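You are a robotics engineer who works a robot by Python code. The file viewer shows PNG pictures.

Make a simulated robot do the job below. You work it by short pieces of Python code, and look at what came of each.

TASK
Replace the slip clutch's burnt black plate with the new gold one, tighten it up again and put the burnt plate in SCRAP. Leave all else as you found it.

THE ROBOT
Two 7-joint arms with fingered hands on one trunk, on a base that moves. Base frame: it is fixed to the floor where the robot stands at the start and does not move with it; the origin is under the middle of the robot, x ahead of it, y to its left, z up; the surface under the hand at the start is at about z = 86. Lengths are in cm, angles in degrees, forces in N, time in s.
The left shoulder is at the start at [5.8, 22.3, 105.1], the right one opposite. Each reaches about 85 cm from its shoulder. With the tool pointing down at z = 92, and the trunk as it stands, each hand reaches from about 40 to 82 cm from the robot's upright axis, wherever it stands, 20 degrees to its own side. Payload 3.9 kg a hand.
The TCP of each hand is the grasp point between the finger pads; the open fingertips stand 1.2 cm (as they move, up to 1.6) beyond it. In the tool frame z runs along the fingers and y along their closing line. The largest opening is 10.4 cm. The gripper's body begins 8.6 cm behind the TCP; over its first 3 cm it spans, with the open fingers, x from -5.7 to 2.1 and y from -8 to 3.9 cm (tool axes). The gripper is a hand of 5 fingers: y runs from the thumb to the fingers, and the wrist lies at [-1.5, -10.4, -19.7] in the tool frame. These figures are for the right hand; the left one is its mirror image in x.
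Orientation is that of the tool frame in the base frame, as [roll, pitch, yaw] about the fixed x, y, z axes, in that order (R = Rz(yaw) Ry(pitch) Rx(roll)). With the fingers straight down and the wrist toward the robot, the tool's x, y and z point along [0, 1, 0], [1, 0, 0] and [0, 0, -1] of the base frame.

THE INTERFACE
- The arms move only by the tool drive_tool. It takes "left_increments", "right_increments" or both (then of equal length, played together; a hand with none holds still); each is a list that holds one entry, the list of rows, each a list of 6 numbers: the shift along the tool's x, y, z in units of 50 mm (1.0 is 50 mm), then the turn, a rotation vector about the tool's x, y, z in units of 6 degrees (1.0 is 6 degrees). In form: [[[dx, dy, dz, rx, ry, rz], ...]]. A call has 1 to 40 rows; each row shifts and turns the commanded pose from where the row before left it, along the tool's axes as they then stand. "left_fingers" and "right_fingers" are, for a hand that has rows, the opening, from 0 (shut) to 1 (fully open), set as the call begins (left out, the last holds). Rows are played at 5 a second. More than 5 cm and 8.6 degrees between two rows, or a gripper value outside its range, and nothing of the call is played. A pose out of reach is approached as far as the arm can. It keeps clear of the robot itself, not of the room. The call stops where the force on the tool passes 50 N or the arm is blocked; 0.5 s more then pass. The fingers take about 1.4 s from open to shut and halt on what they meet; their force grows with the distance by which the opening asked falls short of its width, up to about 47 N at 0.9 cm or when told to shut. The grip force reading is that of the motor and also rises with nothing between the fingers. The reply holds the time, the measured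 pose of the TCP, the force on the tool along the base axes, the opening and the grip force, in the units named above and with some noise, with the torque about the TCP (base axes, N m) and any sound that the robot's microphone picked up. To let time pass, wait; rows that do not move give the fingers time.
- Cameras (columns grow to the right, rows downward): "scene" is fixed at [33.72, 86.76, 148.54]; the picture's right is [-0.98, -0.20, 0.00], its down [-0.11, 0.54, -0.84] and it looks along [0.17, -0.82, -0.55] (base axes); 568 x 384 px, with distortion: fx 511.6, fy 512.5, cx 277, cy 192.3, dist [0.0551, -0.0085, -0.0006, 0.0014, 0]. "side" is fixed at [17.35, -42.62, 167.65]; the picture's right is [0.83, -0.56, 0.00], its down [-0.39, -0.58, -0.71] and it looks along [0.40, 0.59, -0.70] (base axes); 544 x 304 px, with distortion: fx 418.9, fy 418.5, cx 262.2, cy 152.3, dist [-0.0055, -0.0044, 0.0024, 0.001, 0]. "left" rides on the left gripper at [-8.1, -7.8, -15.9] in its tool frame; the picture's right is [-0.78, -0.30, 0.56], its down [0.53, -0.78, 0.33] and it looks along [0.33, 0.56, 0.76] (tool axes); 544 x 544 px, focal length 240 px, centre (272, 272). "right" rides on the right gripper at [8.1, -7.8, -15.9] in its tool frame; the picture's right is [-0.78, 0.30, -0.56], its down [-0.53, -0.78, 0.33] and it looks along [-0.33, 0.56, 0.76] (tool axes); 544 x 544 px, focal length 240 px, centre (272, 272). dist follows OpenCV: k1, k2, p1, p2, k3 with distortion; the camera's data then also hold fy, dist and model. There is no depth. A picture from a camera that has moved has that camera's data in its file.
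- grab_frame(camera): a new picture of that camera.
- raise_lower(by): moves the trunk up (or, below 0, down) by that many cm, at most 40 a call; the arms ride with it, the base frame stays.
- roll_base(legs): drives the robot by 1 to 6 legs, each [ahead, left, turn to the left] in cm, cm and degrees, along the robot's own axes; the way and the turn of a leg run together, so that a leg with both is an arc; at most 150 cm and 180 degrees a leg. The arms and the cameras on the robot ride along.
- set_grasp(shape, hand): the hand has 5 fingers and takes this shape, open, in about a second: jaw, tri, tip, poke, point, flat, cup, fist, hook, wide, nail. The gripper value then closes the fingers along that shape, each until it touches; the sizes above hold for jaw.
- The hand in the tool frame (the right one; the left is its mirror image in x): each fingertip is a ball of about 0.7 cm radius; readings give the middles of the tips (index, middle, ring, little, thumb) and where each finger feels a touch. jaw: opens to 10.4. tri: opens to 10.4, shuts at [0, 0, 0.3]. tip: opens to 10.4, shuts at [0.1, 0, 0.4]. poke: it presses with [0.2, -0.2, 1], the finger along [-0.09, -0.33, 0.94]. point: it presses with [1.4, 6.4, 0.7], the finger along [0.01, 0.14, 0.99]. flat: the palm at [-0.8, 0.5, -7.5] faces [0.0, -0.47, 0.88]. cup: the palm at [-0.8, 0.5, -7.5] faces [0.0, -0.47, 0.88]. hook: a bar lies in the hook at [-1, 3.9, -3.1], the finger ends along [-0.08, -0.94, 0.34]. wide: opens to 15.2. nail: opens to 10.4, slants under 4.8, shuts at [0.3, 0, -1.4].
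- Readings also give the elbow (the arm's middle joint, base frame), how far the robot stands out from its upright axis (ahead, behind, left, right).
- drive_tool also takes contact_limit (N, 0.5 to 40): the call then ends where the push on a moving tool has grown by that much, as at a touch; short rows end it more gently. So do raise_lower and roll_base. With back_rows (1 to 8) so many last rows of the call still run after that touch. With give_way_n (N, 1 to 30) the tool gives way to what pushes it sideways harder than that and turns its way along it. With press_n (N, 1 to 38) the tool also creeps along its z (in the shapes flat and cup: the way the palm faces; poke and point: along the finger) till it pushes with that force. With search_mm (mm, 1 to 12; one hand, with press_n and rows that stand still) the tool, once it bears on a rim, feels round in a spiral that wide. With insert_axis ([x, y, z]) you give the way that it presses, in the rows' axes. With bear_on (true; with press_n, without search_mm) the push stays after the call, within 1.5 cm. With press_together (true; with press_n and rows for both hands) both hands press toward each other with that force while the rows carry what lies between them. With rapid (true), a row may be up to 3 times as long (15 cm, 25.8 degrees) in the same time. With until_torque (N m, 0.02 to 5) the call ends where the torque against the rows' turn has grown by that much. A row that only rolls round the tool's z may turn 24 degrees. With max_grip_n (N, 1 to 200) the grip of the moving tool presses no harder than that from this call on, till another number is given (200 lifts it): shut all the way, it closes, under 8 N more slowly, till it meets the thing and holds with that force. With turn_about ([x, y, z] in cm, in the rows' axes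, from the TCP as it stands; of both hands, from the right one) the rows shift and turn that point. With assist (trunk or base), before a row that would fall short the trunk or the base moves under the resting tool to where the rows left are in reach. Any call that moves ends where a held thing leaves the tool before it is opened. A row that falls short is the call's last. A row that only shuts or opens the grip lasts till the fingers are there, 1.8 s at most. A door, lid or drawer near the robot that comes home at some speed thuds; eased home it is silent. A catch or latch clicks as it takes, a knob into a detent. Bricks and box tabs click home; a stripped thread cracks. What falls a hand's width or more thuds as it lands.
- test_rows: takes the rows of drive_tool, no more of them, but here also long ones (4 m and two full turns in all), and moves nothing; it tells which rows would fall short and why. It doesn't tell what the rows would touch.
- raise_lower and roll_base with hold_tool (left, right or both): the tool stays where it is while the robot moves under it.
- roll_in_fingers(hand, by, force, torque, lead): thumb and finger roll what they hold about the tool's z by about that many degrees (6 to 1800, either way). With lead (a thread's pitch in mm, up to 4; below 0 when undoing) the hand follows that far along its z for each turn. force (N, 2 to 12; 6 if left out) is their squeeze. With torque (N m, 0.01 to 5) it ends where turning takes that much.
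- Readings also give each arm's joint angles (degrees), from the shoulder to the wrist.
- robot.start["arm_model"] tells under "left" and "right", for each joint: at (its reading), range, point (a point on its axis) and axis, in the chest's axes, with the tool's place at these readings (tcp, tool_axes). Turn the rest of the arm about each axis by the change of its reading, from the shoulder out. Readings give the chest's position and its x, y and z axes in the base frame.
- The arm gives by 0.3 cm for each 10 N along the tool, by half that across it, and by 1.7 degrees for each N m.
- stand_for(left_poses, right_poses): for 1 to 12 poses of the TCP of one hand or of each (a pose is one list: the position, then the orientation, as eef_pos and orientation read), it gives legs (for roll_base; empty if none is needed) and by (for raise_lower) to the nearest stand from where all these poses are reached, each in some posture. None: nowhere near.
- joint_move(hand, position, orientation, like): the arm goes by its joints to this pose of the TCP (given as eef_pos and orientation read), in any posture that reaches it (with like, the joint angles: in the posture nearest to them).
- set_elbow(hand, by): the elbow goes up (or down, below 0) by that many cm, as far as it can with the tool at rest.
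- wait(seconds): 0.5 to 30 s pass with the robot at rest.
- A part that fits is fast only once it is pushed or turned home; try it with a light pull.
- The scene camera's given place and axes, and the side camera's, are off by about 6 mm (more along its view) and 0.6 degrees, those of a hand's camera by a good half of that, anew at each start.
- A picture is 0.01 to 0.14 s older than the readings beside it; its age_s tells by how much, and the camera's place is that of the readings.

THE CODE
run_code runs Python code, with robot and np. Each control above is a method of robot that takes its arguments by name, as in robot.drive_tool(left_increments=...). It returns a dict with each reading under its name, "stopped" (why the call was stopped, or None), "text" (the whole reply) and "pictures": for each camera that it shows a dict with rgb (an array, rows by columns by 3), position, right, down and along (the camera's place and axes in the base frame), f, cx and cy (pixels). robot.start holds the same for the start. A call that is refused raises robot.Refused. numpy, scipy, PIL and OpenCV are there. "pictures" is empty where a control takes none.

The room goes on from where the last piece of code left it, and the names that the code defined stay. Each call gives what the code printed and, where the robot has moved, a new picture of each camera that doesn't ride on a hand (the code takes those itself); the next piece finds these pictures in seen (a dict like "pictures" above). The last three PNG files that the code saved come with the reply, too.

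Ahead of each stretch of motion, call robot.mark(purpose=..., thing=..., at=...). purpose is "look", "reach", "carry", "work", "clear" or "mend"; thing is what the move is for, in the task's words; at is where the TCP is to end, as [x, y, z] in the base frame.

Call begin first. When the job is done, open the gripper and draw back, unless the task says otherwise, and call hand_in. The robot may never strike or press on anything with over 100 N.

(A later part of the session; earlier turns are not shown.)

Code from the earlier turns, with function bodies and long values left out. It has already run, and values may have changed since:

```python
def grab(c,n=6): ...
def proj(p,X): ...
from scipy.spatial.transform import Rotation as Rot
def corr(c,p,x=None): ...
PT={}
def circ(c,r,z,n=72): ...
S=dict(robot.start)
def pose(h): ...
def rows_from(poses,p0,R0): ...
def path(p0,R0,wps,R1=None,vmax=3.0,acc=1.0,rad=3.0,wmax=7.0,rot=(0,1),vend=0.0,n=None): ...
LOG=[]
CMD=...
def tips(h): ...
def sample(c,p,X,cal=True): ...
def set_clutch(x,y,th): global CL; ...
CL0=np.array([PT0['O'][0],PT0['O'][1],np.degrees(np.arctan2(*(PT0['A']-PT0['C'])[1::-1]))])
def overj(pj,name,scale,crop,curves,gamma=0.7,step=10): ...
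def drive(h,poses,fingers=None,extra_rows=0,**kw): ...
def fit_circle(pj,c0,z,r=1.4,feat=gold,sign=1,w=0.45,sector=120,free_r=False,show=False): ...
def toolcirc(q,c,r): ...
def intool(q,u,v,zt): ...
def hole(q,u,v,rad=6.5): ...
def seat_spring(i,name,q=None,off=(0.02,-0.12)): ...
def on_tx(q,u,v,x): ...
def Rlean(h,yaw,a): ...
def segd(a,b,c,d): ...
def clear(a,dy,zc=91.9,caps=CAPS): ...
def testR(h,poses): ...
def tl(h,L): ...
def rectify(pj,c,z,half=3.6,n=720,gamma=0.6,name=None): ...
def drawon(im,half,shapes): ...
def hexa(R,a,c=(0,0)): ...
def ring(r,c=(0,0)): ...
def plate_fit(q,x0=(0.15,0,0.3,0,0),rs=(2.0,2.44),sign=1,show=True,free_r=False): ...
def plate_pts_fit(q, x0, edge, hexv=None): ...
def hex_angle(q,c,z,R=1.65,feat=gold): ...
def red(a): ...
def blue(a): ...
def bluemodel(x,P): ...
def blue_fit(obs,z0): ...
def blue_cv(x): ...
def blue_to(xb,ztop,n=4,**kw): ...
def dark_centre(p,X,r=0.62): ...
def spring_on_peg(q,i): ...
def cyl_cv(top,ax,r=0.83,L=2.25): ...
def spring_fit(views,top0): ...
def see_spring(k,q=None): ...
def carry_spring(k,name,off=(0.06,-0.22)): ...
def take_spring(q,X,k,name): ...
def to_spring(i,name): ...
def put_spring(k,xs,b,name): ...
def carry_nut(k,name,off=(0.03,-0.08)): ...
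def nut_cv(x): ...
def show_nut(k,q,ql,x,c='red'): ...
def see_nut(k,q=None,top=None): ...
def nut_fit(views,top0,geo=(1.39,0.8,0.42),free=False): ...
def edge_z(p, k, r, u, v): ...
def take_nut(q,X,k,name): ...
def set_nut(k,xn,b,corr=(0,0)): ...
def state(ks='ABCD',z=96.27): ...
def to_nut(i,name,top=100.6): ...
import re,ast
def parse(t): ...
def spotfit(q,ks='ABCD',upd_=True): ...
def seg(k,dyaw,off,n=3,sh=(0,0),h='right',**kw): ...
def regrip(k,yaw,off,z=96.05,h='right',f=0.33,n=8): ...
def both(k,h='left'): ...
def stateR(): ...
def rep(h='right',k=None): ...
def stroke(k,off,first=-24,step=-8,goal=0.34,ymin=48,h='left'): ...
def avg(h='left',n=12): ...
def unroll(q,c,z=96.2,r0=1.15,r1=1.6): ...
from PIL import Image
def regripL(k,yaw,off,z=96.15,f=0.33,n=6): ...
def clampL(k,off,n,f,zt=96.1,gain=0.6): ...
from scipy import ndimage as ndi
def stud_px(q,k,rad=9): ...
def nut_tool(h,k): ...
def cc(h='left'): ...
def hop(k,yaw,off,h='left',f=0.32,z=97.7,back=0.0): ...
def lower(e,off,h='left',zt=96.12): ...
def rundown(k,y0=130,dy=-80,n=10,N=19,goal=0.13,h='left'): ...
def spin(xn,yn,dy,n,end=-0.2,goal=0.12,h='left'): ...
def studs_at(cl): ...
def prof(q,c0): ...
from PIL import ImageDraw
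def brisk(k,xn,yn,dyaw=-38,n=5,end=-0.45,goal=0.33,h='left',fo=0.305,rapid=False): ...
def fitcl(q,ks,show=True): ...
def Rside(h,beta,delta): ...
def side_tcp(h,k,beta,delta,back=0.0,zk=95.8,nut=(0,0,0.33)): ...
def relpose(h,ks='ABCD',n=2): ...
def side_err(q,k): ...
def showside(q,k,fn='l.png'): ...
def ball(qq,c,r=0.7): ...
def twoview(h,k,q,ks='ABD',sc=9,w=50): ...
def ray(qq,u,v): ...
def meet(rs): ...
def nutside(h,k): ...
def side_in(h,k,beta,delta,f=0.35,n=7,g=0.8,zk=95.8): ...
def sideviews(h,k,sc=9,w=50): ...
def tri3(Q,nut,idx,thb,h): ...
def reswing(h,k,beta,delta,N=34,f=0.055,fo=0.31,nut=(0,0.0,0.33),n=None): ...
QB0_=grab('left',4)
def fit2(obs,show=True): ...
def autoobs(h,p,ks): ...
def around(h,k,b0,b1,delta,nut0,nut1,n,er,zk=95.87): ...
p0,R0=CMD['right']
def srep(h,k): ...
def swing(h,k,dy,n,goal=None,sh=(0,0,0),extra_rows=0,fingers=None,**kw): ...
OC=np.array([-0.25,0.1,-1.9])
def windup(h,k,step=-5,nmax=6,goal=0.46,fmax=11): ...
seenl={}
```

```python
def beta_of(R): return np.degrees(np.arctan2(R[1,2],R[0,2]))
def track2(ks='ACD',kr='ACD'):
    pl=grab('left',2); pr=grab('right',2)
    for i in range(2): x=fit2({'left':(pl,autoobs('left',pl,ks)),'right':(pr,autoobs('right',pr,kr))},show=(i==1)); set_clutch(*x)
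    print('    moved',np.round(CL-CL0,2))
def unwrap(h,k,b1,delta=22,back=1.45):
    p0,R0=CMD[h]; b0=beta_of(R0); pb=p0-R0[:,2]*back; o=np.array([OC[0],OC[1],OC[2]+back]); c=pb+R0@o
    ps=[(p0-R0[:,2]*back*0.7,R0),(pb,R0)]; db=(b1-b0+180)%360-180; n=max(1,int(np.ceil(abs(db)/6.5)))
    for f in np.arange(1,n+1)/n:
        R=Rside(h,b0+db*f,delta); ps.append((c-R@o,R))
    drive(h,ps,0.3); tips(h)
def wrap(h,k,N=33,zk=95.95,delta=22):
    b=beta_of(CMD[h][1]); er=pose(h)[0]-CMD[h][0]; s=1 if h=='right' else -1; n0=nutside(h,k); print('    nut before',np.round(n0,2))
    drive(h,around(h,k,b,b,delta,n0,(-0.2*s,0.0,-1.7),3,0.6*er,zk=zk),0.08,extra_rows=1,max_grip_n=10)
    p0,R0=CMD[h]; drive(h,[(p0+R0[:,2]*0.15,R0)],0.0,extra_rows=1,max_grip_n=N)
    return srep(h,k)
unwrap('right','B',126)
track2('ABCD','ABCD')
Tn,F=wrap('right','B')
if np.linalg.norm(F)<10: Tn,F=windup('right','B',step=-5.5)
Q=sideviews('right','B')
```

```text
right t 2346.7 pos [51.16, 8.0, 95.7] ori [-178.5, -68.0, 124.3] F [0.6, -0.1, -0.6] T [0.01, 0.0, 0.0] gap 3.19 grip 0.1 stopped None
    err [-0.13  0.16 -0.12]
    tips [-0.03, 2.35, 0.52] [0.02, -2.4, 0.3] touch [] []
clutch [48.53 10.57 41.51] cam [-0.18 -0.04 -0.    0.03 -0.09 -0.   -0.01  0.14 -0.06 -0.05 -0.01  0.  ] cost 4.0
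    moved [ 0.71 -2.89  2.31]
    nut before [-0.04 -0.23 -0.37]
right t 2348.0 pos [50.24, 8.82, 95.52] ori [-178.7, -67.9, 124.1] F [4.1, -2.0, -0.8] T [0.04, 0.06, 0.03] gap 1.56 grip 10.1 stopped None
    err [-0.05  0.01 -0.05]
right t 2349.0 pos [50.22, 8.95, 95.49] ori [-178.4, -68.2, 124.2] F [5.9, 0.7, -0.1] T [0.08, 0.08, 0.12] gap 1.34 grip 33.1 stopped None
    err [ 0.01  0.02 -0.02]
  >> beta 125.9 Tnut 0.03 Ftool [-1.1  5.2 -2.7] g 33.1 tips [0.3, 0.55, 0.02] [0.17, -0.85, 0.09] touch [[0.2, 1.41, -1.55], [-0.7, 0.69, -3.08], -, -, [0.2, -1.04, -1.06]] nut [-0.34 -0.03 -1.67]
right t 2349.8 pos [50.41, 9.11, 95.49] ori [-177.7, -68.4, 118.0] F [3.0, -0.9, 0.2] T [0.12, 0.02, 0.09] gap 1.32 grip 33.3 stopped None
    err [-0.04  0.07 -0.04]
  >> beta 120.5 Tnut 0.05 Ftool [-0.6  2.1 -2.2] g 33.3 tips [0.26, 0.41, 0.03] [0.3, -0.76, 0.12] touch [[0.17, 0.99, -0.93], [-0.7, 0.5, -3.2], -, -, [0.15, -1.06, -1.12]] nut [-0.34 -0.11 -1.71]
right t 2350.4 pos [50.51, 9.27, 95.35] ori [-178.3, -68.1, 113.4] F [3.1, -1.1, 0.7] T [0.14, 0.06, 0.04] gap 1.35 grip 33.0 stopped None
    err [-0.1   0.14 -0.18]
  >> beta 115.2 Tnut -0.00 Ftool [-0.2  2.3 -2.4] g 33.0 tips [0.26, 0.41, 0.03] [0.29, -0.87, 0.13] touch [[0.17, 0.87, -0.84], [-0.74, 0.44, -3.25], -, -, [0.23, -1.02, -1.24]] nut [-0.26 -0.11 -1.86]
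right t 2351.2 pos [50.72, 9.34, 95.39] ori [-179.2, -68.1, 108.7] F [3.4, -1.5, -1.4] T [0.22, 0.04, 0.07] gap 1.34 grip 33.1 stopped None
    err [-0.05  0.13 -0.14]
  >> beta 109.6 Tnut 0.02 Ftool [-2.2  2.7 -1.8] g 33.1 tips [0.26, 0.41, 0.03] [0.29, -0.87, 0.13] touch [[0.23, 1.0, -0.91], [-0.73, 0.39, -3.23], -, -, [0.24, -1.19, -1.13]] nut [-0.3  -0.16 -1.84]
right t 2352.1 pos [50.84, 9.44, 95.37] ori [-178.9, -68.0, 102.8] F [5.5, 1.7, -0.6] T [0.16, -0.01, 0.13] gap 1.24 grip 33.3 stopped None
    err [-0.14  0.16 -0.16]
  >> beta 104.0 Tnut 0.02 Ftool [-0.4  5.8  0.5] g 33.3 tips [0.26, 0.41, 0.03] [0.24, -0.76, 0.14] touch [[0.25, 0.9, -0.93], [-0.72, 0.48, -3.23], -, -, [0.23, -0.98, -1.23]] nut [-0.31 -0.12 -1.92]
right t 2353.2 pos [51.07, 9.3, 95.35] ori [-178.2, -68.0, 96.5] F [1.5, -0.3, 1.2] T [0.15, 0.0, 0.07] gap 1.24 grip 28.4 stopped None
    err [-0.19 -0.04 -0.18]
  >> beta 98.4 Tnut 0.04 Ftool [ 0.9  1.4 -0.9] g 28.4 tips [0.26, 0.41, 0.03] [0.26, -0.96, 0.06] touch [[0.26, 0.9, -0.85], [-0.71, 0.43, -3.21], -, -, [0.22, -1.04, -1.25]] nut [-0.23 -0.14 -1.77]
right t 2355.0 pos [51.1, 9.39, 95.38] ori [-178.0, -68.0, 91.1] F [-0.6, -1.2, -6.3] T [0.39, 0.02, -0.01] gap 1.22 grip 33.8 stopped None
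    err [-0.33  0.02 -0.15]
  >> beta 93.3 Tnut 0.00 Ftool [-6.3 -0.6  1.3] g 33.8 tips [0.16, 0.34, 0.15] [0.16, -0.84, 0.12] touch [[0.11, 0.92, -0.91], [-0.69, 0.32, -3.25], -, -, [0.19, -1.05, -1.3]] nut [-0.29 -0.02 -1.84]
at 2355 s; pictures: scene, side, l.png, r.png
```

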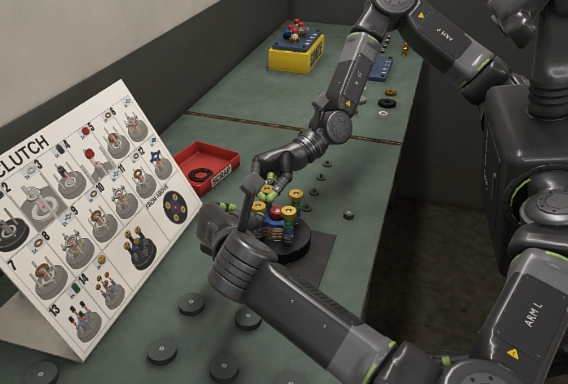

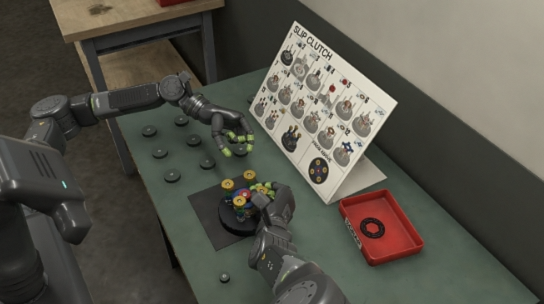

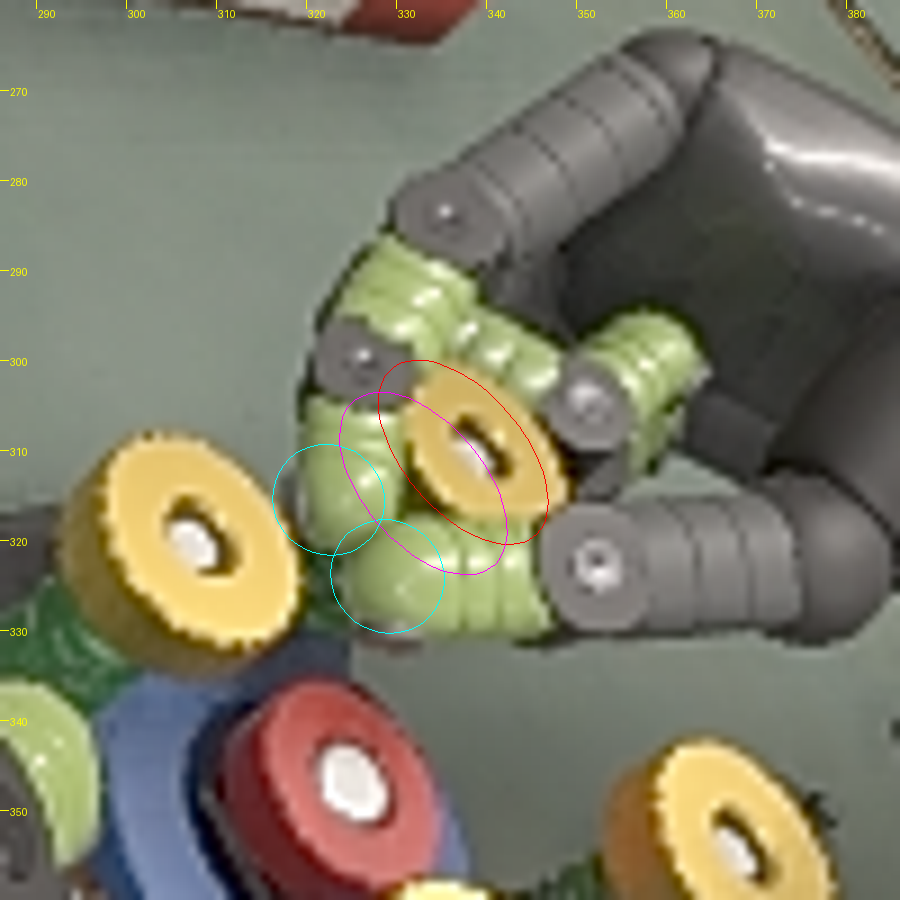

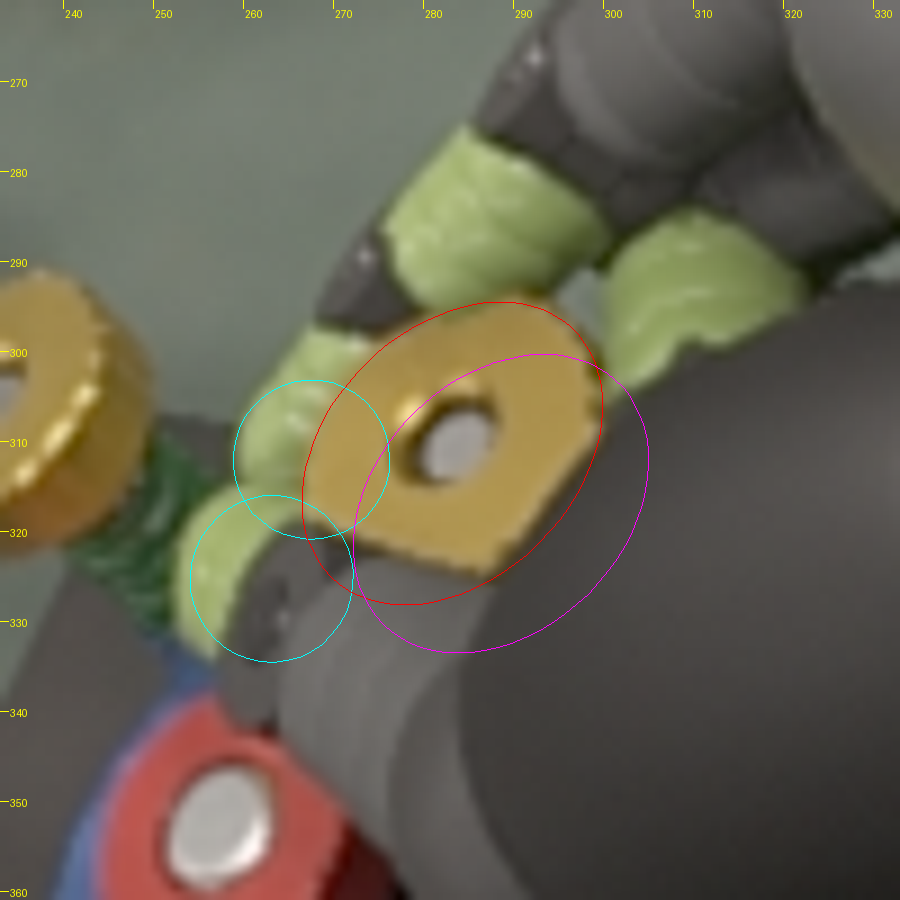

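```python
unwrap('right','B',112,back=1.6)
track2('ABCD','ABCD')
pl=grab('left',4); ql=corr('left',pl); ql['rgb']=pl['rgb']
pr=grab('right',4); qr=corr('right',pr); qr['rgb']=pr['rgb']
goldf=lambda a: (a[...,0]-0.55*a[...,1]-0.45*a[...,2]-0.6*np.maximum(a[...,1]-a[...,0],0)*3)/(a.sum(-1)/3+25)
def recess(qq,c0):
    c=fit_circle(qq,c0,96.22,sector=100,feat=goldf); c=fit_circle(qq,c,96.22,sector=100,feat=goldf)
    v=c[:2]-qq['position'][:2]; k=np.linalg.norm(v)/(qq['position'][2]-96.22); v/=np.linalg.norm(v); w=np.array([-v[1],v[0]])
    s=np.linspace(-1.8,1.8,181)
    X=np.stack([c[0]+np.add.outer(s*w[0],s*v[0]),c[1]+np.add.outer(s*w[1],s*v[1]),np.full((181,181),96.22)],-1)
    I=sample(None,qq,X,False); B=I[...,2]; tt,ss=np.meshgrid(s,s,indexing='ij'); near=np.hypot(tt,ss+0.15*k)<0.55
    top=ndi.uniform_filter(B,9)[near].max(); base=np.median(B[(np.hypot(tt,ss)>0.75)&(np.hypot(tt,ss)<1.1)])
    m=(B>0.6*top+0.4*base)&near
    return I,k,ss[m].mean(),tt[m].mean()
qB=corr('left',QB0_); qB['rgb']=QB0_['rgb']; sB=studs_at((48.1,10.7,42.44))
items=[('L now '+k,ql,PT[k]) for k in 'ABCD']+[('L 2316 '+k,qB,sB[k]) for k in 'ABCD']+[('R now '+k,qr,PT[k]) for k in 'ABCD']
W=Image.new('RGB',(4*330,3*330))
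for i,(n,qq,c0) in enumerate(items):
    I,k,a,b=recess(qq,c0); print(n,'tan %.2f stud at %.3f %.3f depth %.3f'%(k,a,b,-a/k))
    im=Image.fromarray(np.clip(I,0,255).astype(np.uint8)).resize((330,330),Image.BICUBIC); dr=ImageDraw.Draw(im); dr.text((5,5),n,fill='white'); rr=1.39/3.6*330; dr.ellipse((165-rr,165-rr,165+rr,165+rr),outline='red'); W.paste(im,(330*(i%4),330*(i//4)))
W.save('k.png')
```

```text
right t 2356.6 pos [51.13, 7.82, 96.42] ori [-178.8, -67.6, 110.4] F [0.2, 0.7, 0.3] T [-0.01, 0.0, -0.02] gap 3.39 grip 0.0 stopped None
    err [-0.27 -0.01  0.29]
    tips [0.0, 2.29, 0.34] [-0.02, -2.39, 0.27] touch [] []
clutch [48.5  10.51 41.57] cam [-0.1  -0.02 -0.02  0.01 -0.05  0.    0.03  0.07 -0.06 -0.04  0.01 -0.01] cost 2.1
    moved [ 0.69 -2.95  2.37]
L now A tan 1.18 stud at -0.487 0.000 depth 0.415
L now B tan 1.50 stud at -0.418 0.009 depth 0.279
L now C tan 1.47 stud at -0.535 -0.044 depth 0.364
L now D tan 1.13 stud at -0.411 -0.010 depth 0.364
L 2316 A tan 1.15 stud at -0.494 -0.005 depth 0.429
L 2316 B tan 1.48 stud at -0.477 -0.042 depth 0.323
L 2316 C tan 1.46 stud at -0.529 -0.066 depth 0.362
L 2316 D tan 1.12 stud at -0.401 -0.028 depth 0.358
R now A tan 1.43 stud at -0.289 0.008 depth 0.202
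R now B tan 1.02 stud at -0.391 0.040 depth 0.383
R now C tan 1.04 stud at -0.398 -0.018 depth 0.381
R now D tan 1.45 stud at -0.461 -0.008 depth 0.318
at 2357 s; pictures: scene, side, k.png
```

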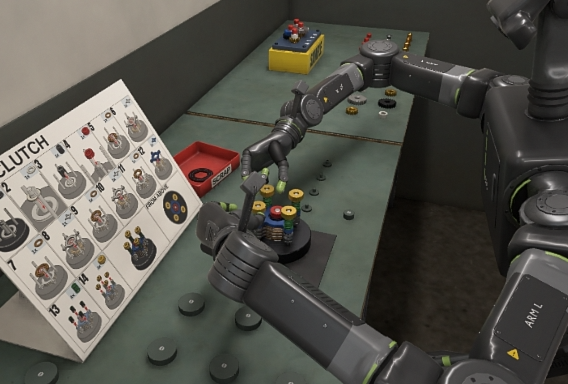

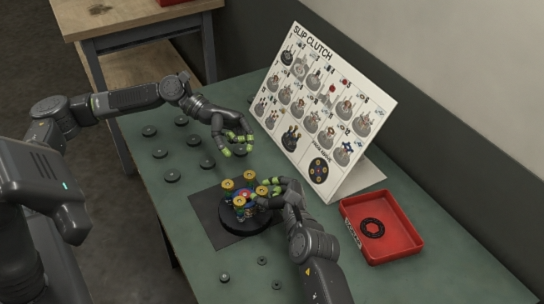

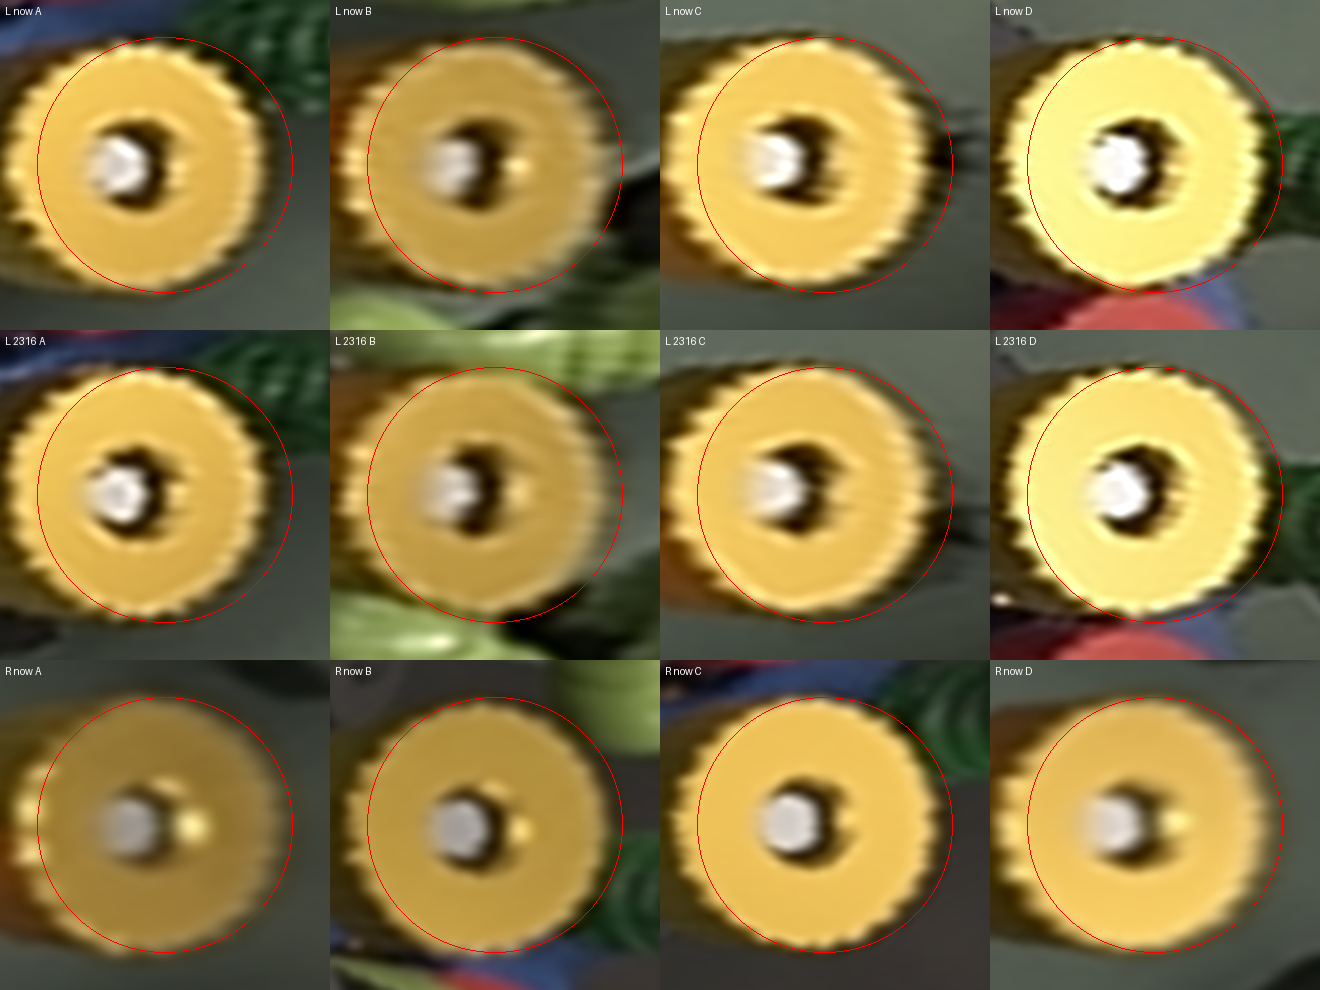

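```python
def swingback(h,k,b1,delta=22,zk=95.9,nut=(0,0,-0.4)):
    b0=beta_of(CMD[h][1]); er=pose(h)[0]-CMD[h][0]; n=max(2,int(np.ceil(abs(b1-b0)/6.5)))
    drive(h,around(h,k,b0,b1,delta,nutside(h,k),nut,n,0.6*er,zk=zk))
def wstroke(h,k,total=-33,goal=0.46,fmax=11):
    done=0; best=-1; Tn=0
    while done>total+1:
        F=pose(h)[1].T@np.array(S[h+'_force']); step=max(-11 if Tn<0.1 else -4,total-done)
        r,Tn,F=swing(h,k,step,3 if step<-6 else 1,sh=tuple(np.clip(F*0.018,-0.12,0.12)*(np.abs(F)>2.5))); done+=step
        if r['stopped'] or Tn>=goal or np.linalg.norm(F)>fmax or (best>0.15 and Tn<best-0.01): break
        best=max(best,Tn)
    return max(best,Tn),Tn,F
swingback('right','B',127)
Tn,F=wrap('right','B')
if np.linalg.norm(F)<10: best,Tn,F=wstroke('right','B')
Q=sideviews('right','B')
```

```text
right t 2358.3 pos [50.77, 8.01, 95.69] ori [-178.3, -68.0, 125.0] F [-0.1, -0.2, 0.1] T [0.02, 0.01, 0.0] gap 3.23 grip 0.0 stopped None
    err [-0.33  0.19  0.11]
    nut before [-0.13  0.02 -0.62]
right t 2359.6 pos [50.28, 8.95, 95.49] ori [-178.6, -67.9, 125.2] F [2.5, -0.8, 0.3] T [0.02, -0.01, 0.11] gap 1.6 grip 10.0 stopped None
    err [-0.08  0.23  0.06]
right t 2360.5 pos [50.14, 9.05, 95.34] ori [-178.7, -68.0, 125.5] F [2.8, 1.5, 0.9] T [0.0, -0.04, 0.11] gap 1.33 grip 32.7 stopped None
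    err [-0.14  0.22 -0.03]
  >> beta 126.9 Tnut 0.05 Ftool [ 0.7  3.1 -0.8] g 32.7 tips [0.29, 0.43, 0.08] [0.15, -0.92, 0.01] touch [[0.22, 1.26, -1.34], [-0.72, 0.32, -3.21], -, -, [0.26, -1.2, -1.41]] nut [-0.26 -0.1  -1.88]
right t 2361.5 pos [50.56, 9.32, 95.47] ori [-179.0, -67.8, 115.6] F [6.9, 1.7, -0.6] T [-0.02, -0.01, 0.59] gap 1.22 grip 33.2 stopped None
    err [-0.06  0.26  0.1 ]
  >> beta 116.7 Tnut 0.46 Ftool [-1.1  6.9 -1.2] g 33.2 tips [0.35, 0.3, -0.01] [0.15, -0.92, 0.01] touch [[0.21, 0.95, -0.99], [-0.7, 0.33, -3.19], -, -, [0.13, -1.36, -1.36]] nut [-0.41 -0.27 -1.86]
at 2362 s; pictures: scene, side, l.png, r.png
```

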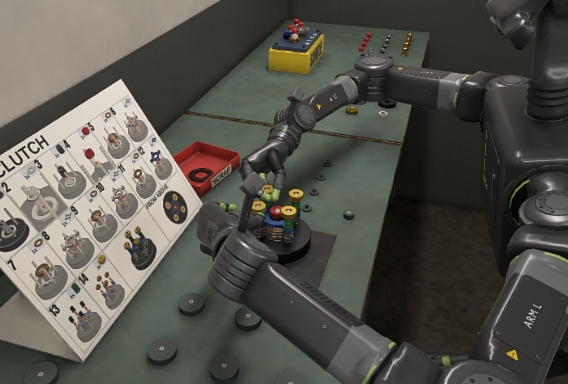

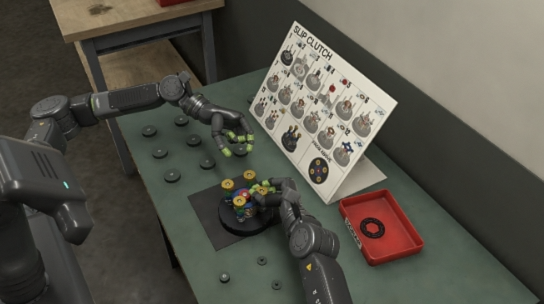

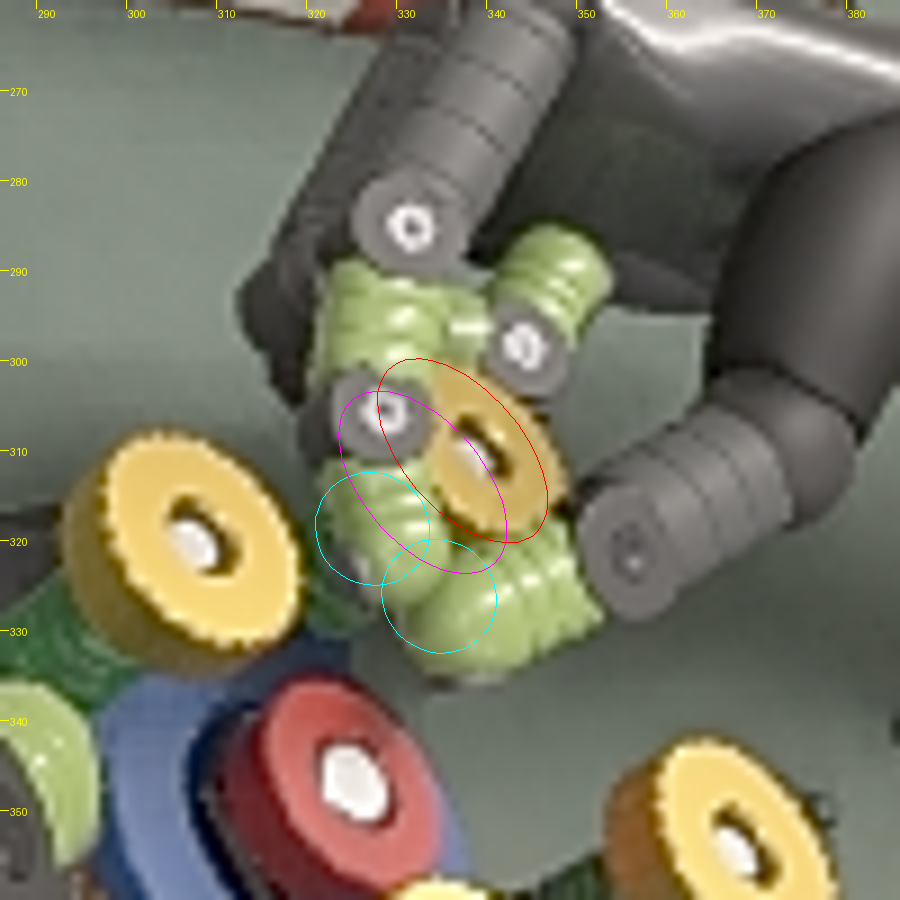

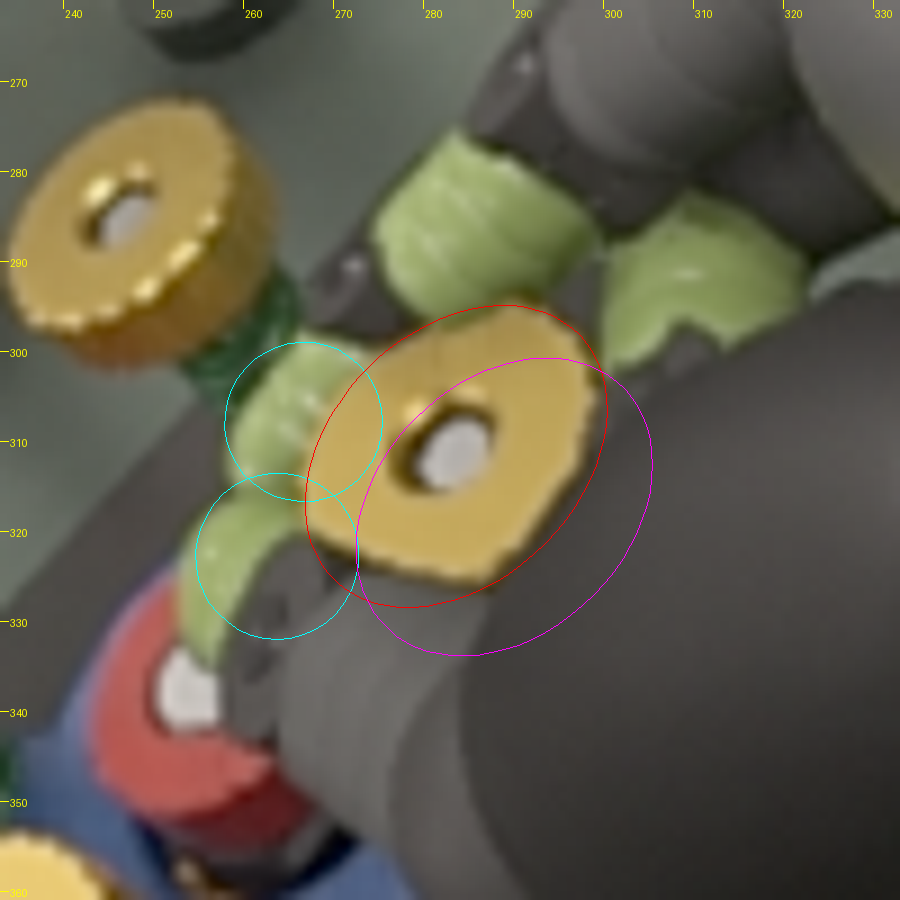

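```python
def backcheck(h,k,first=7,step=2.0,nmax=5,goal=-0.15):
    F=pose(h)[1].T@np.array(S[h+'_force'])
    r,Tn,F=swing(h,k,first,2,sh=tuple(np.clip(F*0.012,-0.08,0.08)*(np.abs(F)>3)))
    for i in range(nmax):
        if Tn<goal or np.linalg.norm(F)>11: break
        r,Tn,F=swing(h,k,step,1,sh=tuple(np.clip(F*0.012,-0.06,0.06)*(np.abs(F)>3)))
    return Tn
Tn=backcheck('right','B')
```

```text
right t 2362.2 pos [50.34, 9.16, 95.41] ori [-178.9, -67.6, 122.0] F [5.1, 3.4, -0.8] T [0.0, -0.05, 0.26] gap 1.24 grip 33.5 stopped None
    err [-0.16  0.18  0.04]
  >> beta 123.2 Tnut 0.15 Ftool [-0.7  6.1  0.4] g 33.5 tips [0.28, 0.19, -0.05] [0.31, -0.88, 0.15] touch [[0.2, 1.16, -1.5], [-0.72, 0.17, -3.34], -, -, [0.15, -1.38, -1.44]] nut [-0.34 -0.21 -1.83]
right t 2362.9 pos [50.29, 9.09, 95.36] ori [-179.3, -67.9, 124.2] F [3.5, 2.5, -1.2] T [0.06, 0.0, 0.1] gap 1.28 grip 33.1 stopped None
    err [-0.2   0.11 -0.01]
  >> beta 125.0 Tnut 0.02 Ftool [-1.1  4.3  0.5] g 33.1 tips [0.28, 0.19, -0.05] [0.31, -0.88, 0.15] touch [[0.19, 1.16, -1.29], [-0.67, 0.08, -3.22], -, -, [0.21, -1.27, -1.4]] nut [-0.27 -0.19 -1.82]
right t 2363.5 pos [50.17, 9.17, 95.38] ori [-179.4, -67.9, 126.2] F [3.6, 4.9, 0.0] T [0.03, 0.02, 0.06] gap 1.28 grip 33.0 stopped None
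    err [-0.31  0.2   0.01]
  >> beta 126.8 Tnut -0.05 Ftool [0.7 5.8 1.6] g 33.0 tips [0.28, 0.19, -0.05] [0.31, -0.88, 0.15] touch [[0.12, 1.09, -1.41], [-0.71, 0.24, -3.31], -, -, [0.16, -1.28, -1.33]] nut [-0.33 -0.2  -1.93]
right t 2364.0 pos [50.07, 8.99, 95.36] ori [-179.3, -68.2, 128.4] F [1.0, 2.8, -0.1] T [0.04, -0.03, -0.01] gap 1.29 grip 33.2 stopped None
    err [-0.41  0.03 -0.01]
  >> beta 129.2 Tnut -0.06 Ftool [0.5 2.5 1.5] g 33.2 tips [0.28, 0.19, -0.05] [0.31, -0.88, 0.15] touch [[0.23, 1.07, -1.41], [-0.68, 0.15, -3.32], -, -, [0.19, -1.26, -1.4]] nut [-0.27 -0.08 -1.86]
right t 2364.6 pos [50.03, 8.96, 95.36] ori [-179.4, -68.2, 130.3] F [-2.5, 0.5, 0.5] T [0.08, -0.02, -0.06] gap 1.29 grip 33.1 stopped None
    err [-0.41  0.04 -0.01]
  >> beta 130.9 Tnut -0.03 Ftool [ 1.2 -1.6  1.7] g 33.1 tips [0.28, 0.19, -0.05] [0.31, -0.88, 0.15] touch [[0.22, 1.09, -1.38], [-0.72, 0.25, -3.37], -, -, [0.2, -1.26, -1.51]] nut [-0.27 -0.09 -1.86]
right t 2365.1 pos [50.07, 9.08, 95.33] ori [-179.4, -68.1, 132.2] F [-2.0, -0.2, 0.5] T [0.1, -0.07, -0.06] gap 1.29 grip 33.2 stopped None
    err [-0.32  0.21 -0.04]
  >> beta 132.8 Tnut -0.03 Ftool [ 0.9 -1.6  0.9] g 33.2 tips [0.28, 0.19, -0.05] [0.31, -0.88, 0.15] touch [[0.19, 1.05, -1.36], [-0.65, 0.3, -3.25], -, -, [0.18, -1.27, -1.46]] nut [-0.27 -0.26 -1.92]
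at 2365 s; pictures: scene, side
```

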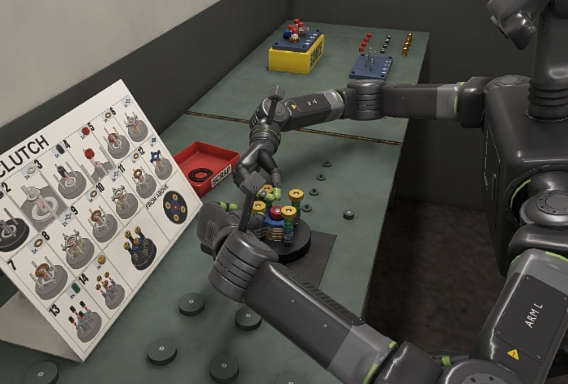

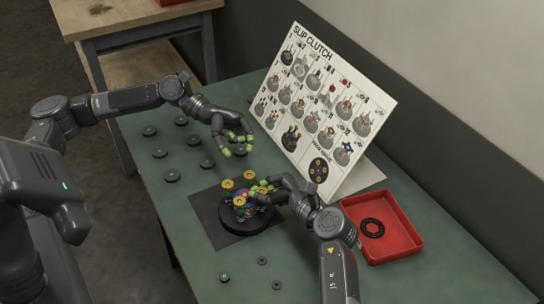

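```python
def press(h,k,dz,n=2):
    p0,R0=CMD[h]; r=drive(h,[(p0+[0,0,dz*f],R0) for f in np.arange(1,n+1)/n],extra_rows=1); Tn,F=srep(h,k); print('     Fbase',S[h+'_force']); return Tn,F
r,Tn,F=swing('right','B',-12,3,sh=(0,0.05,0))
for i in range(4):
    Tn,F=press('right','B',-0.3)
    if S['right_force'][2]>20 or np.hypot(*S['right_force'][:2])>10: break
```

```text
right t 2366.1 pos [50.33, 9.27, 95.39] ori [-179.5, -67.6, 120.4] F [-4.2, -2.0, 0.4] T [0.04, -0.07, 0.18] gap 1.28 grip 33.7 stopped None
    err [-0.4   0.12  0.02]
  >> beta 120.9 Tnut 0.27 Ftool [ 0.5 -4.6  0.3] g 33.7 tips [0.28, 0.19, -0.05] [0.24, -1.05, 0.21] touch [[0.17, 0.69, -1.11], [-0.73, 0.27, -3.32], -, -, [0.18, -1.33, -1.5]] nut [-0.36 -0.19 -1.94]
right t 2366.8 pos [50.33, 9.26, 95.38] ori [-179.9, -67.6, 120.7] F [-0.5, -3.0, 4.6] T [-0.1, -0.14, 0.24] gap 1.27 grip 32.8 stopped None
    err [-0.4   0.11  0.31]
  >> beta 120.8 Tnut 0.28 Ftool [ 3.4 -2.  -3.9] g 32.8 tips [0.28, 0.19, -0.05] [0.28, -0.91, 0.1] touch [[0.18, 0.68, -0.95], [-0.69, 0.24, -3.33], -, -, [0.21, -1.24, -1.55]] nut [-0.34 -0.18 -1.94]
     Fbase [-0.5, -3.0, 4.6]
right t 2367.5 pos [50.33, 9.25, 95.35] ori [180.0, -67.4, 120.9] F [-2.3, -3.0, 9.2] T [-0.22, -0.22, 0.21] gap 1.24 grip 32.8 stopped None
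    err [-0.4   0.1   0.58]
  >> beta 120.9 Tnut 0.28 Ftool [ 8.  -3.5 -4.8] g 32.8 tips [0.28, 0.19, -0.05] [0.25, -0.91, 0.02] touch [[0.23, 0.58, -0.93], [-0.66, 0.24, -3.31], -, -, [0.2, -1.29, -1.52]] nut [-0.32 -0.18 -1.94]
     Fbase [-2.3, -3.0, 9.2]
right t 2368.2 pos [50.39, 9.25, 95.26] ori [179.4, -67.4, 121.4] F [-1.5, -1.9, 14.3] T [-0.35, -0.27, 0.21] gap 1.22 grip 33.4 stopped None
    err [-0.34  0.1   0.79]
  >> beta 120.8 Tnut 0.25 Ftool [12.9 -2.2 -6.3] g 33.4 tips [0.28, 0.19, -0.05] [0.25, -0.91, 0.02] touch [[0.31, 0.73, -0.89], [-0.7, 0.16, -3.29], -, -, [0.15, -1.31, -1.53]] nut [-0.22 -0.23 -1.94]
     Fbase [-1.5, -1.9, 14.3]
right t 2369.1 pos [50.39, 9.27, 95.22] ori [179.4, -67.6, 121.5] F [-0.8, -0.1, 17.1] T [-0.36, -0.34, 0.2] gap 1.22 grip 33.3 stopped None
    err [-0.34  0.12  1.05]
  >> beta 120.9 Tnut 0.21 Ftool [15.9 -0.7 -6.2] g 33.3 tips [0.28, 0.19, -0.05] [0.37, -0.82, 0.05] touch [[0.35, 0.62, -0.92], [-0.66, 0.17, -3.3], -, -, [0.29, -1.35, -1.51]] nut [-0.19 -0.24 -1.98]
     Fbase [-0.8, -0.1, 17.1]
at 2369 s; pictures: scene, side
```

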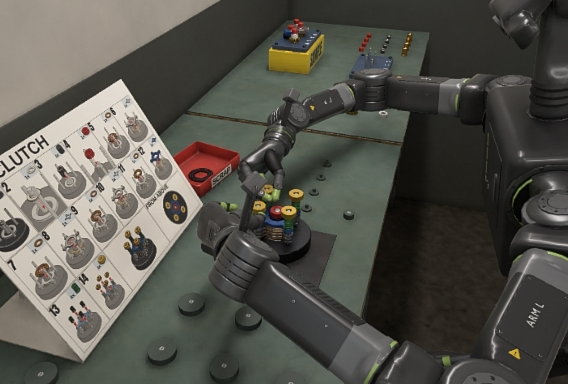

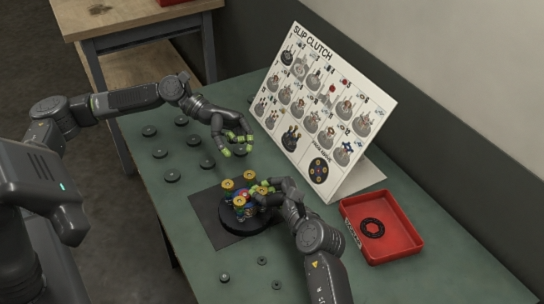

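```python
p0,R0=CMD['right']; drive('right',[(p0+[0,0,0.25],R0),(p0+[0,0,0.5],R0)]); srep('right','B')
robot.mark(purpose="reach", thing="last thumb nut to tighten", at=[45.8,13.8,95.9])
p0,R0=CMD['left']; er=np.array([-0.2,-0.3,0.22])
t,R1=side_tcp('left','D',-74,24,back=3.2,zk=95.87)
ps=path(p0,R0,[[48,18.6,98.3],t-er],R1,vmax=1.3,acc=0.4,rad=3,rot=(0,0.95),n=11)
t2,R2=side_tcp('left','D',-74,24,zk=95.87); t3,R3=side_tcp('left','D',-96,24)
tx=robot.test_rows(left_increments=[rows_from(ps+[(t2,R2),(t3,R3)],p0,R0)])['text']; print(tx[:300])
if tx.startswith('every'):
    drive('left',ps,0.35,extra_rows=1); print(S['left_elbow'],S['left_joint angles'])
srep('right','B') if False else None
print('right T',S['right_torque'],S['right_force'])
pl=grab('left',2); ql=corr('left',pl); ql['rgb']=pl['rgb']; u0,v0=proj(ql,PT['O'])[0]
overj(ql,'l.png',5,(int(u0-90),int(v0-90),int(u0+90),int(v0+90)),[(PT[k],'cyan') for k in 'ABCDO']+[(circ(PT[k],1.39,96.22),'red') for k in 'ABCD'])
```

```text
right t 2369.8 pos [50.51, 9.21, 95.1] ori [-179.8, -67.6, 120.8] F [-1.5, -1.5, 11.1] T [-0.21, -0.22, 0.18] gap 1.32 grip 33.3 stopped None
    err [-0.22  0.06  0.43]
  >> beta 121.0 Tnut 0.22 Ftool [10.1 -2.1 -4.7] g 33.3 tips [0.38, 0.14, -0.11] [0.41, -1.07, 0.01] touch [[0.3, 1.02, -1.55], [-0.72, 0.11, -3.36], -, -, [0.28, -1.3, -1.4]] nut [-0.03 -0.32 -1.92]
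every row is in reach
left fingertips at the last pose, as now bent (base frame): [[48.2, 12.9, 96.0], [45.8, 18.3, 97.4], [45.7, 19.6, 96.2], [45.7, 20.8, 95.4], [43.0, 13.7, 96.0]]
left t 2372.9 pos [45.02, 16.65, 97.47] ori [-178.7, 65.3, 106.2] F [-0.4, 0.0, 0.6] T [0.02, 0.01, 0.02] gap 3.59 grip 0.1 stopped None
    err [-0.14 -0.25  0.38]
[10.58, 54.96, 104.26] [81.7, 85.4, -72.6, 138.7, 49.5, -26.8, 117.1]
right T [-0.18, -0.22, 0.21] [-2.5, -1.3, 9.8]
at 2373 s; pictures: scene, side, l.png
```

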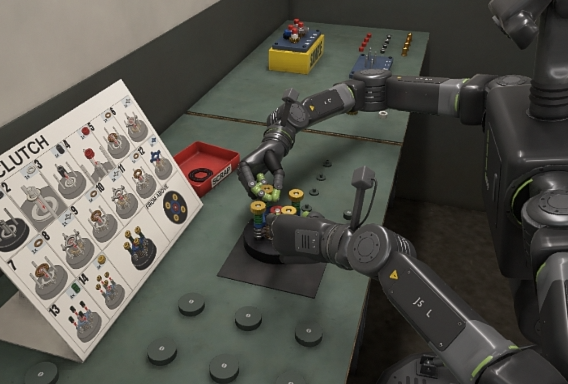

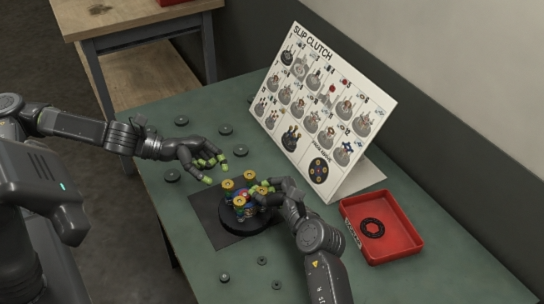

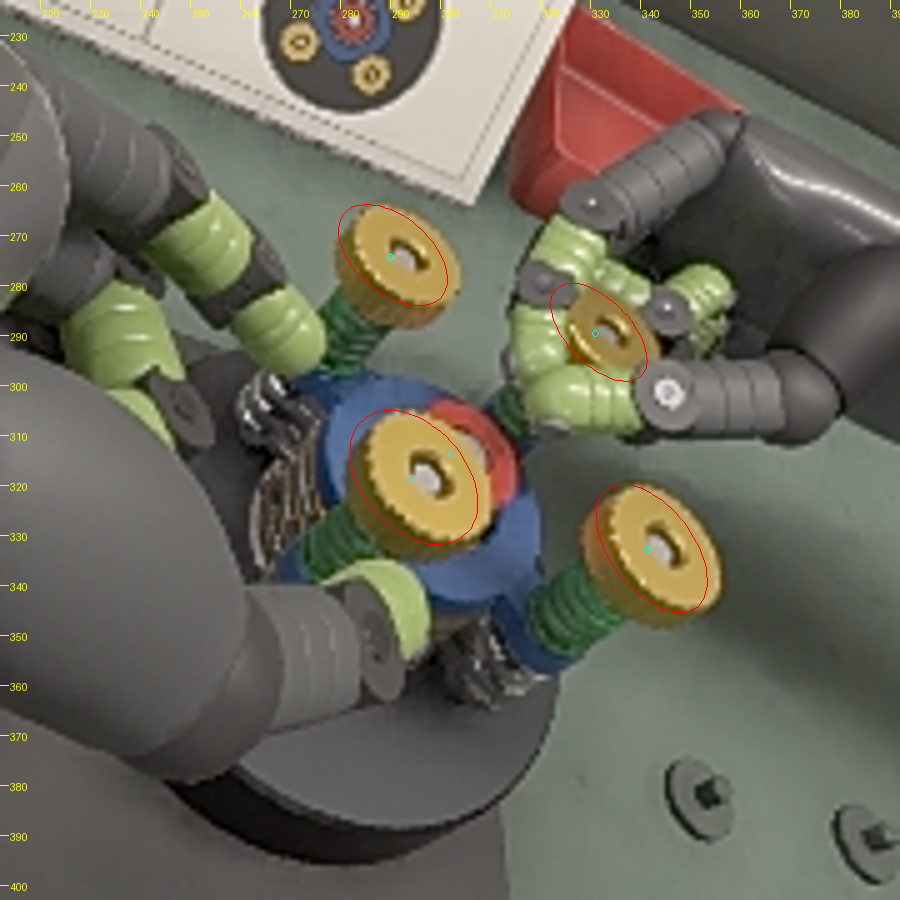

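```python
side_in('left','D',-74,24,f=0.35,n=5,zk=95.92)
Q=sideviews('left','D')
```

```text
left t 2374.5 pos [45.61, 13.85, 96.15] ori [-178.9, 65.3, 106.1] F [0.1, 0.5, 0.3] T [0.04, 0.0, 0.03] gap 3.59 grip 0.1 stopped None
    err [-0.27 -0.14  0.4 ]
    nut in tool by readings [0.15 0.14 0.51] elbow [13.94, 54.1, 102.85]
    tips [-0.06, 2.58, 0.34] [-0.1, -2.58, 0.31] touch [] []
at 2375 s; pictures: scene, side, l.png, r.png
```

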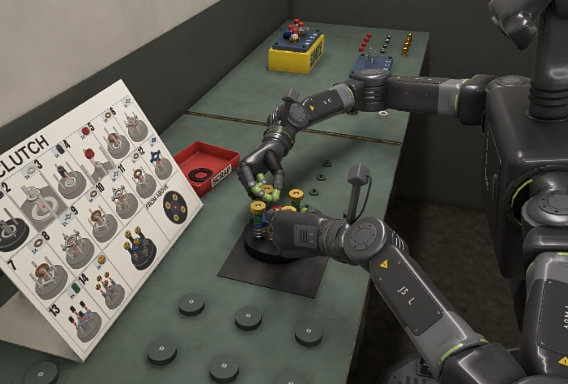

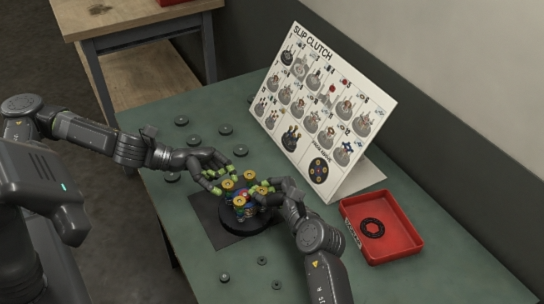

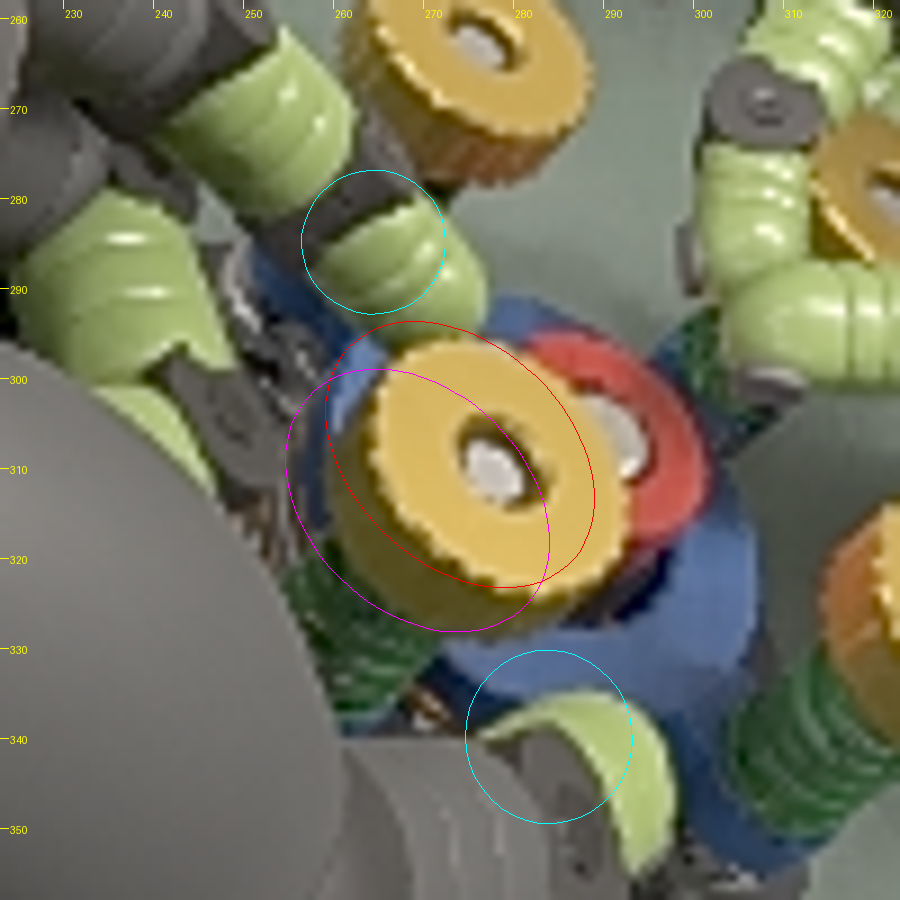

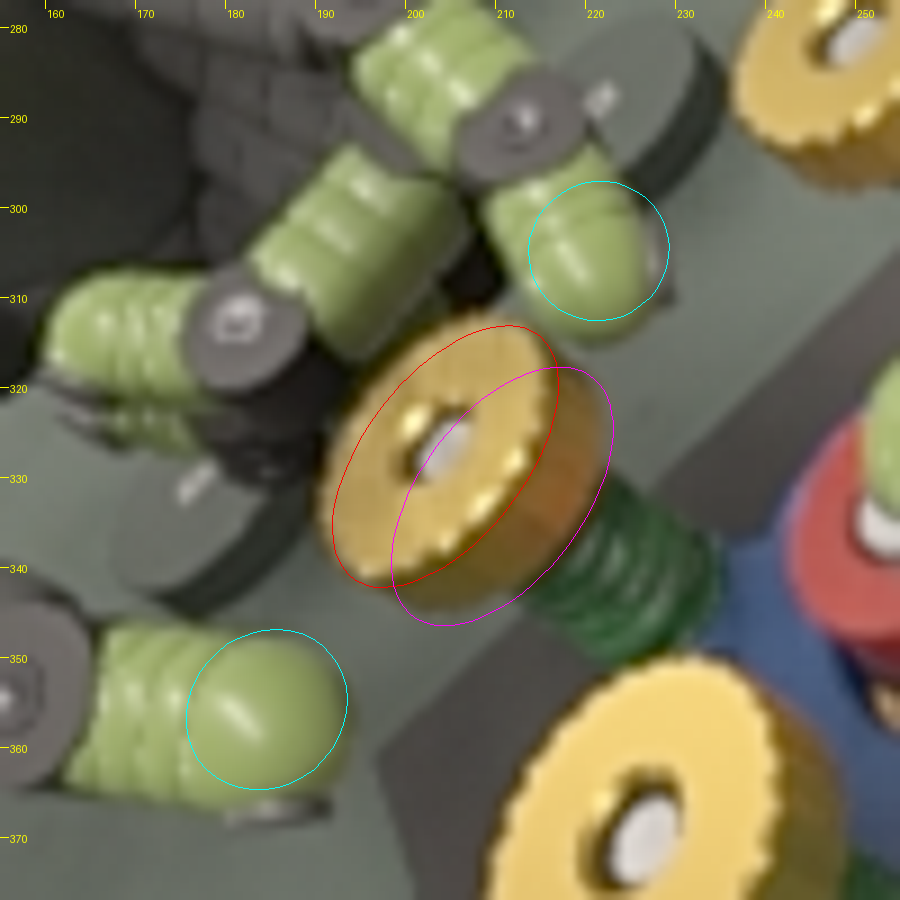

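```python
d=tri3(Q,((278.6,309.2),(203.0,326.6)),((269.2,289.8),(220.0,307.0)),((288,344.6),(184.8,357.2)),'left')
OC=np.array([0,0,0.35])
if np.linalg.norm(d)<0.55:
    p0,R0=CMD['left']
    drive('left',[(p0+0.75*d,R0)],extra_rows=0)
    drive('left',[],0.06,extra_rows=3,max_grip_n=32); Tn,F=srep('left','D')
print('right T',S['right_torque'],S['right_force'])
Q=sideviews('left','D')
```

```text
nut top [45.77 13.28 96.45] [0.11, 0.11]
    index [47.86 13.84 96.14] [0.14, 0.14]
    thumb [43.03 12.6  96.13] [0.17, 0.17]
    nut - mid of tips [ 0.32  0.06 -0.11] in tool [0.09 0.33 0.07]
left t 2375.2 pos [45.89, 13.84, 96.03] ori [-178.9, 65.3, 106.1] F [-0.5, -1.3, 0.4] T [-0.02, 0.0, 0.01] gap 3.59 grip 0.1 stopped None
    err [-0.23 -0.2   0.37]
left t 2376.9 pos [45.88, 13.81, 95.99] ori [-178.9, 65.3, 106.1] F [-1.7, -0.6, 0.7] T [-0.03, -0.01, -0.01] gap 1.93 grip 32.7 stopped None
    err [-0.24 -0.23  0.33]
  >> beta -75.1 Tnut -0.00 Ftool [-0.7 -1.8 -0.2] g 32.7 tips [-0.14, 1.78, 0.42] [0.03, -1.63, 0.2] touch [[0.02, 1.41, 0.45], -, -, -, [-0.01, -1.36, 0.31]] nut [ 0.05 -0.11  0.34]
right T [-0.16, -0.19, 0.19] [-0.6, -0.7, 10.4]
at 2377 s; pictures: scene, side, l.png, r.png
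```

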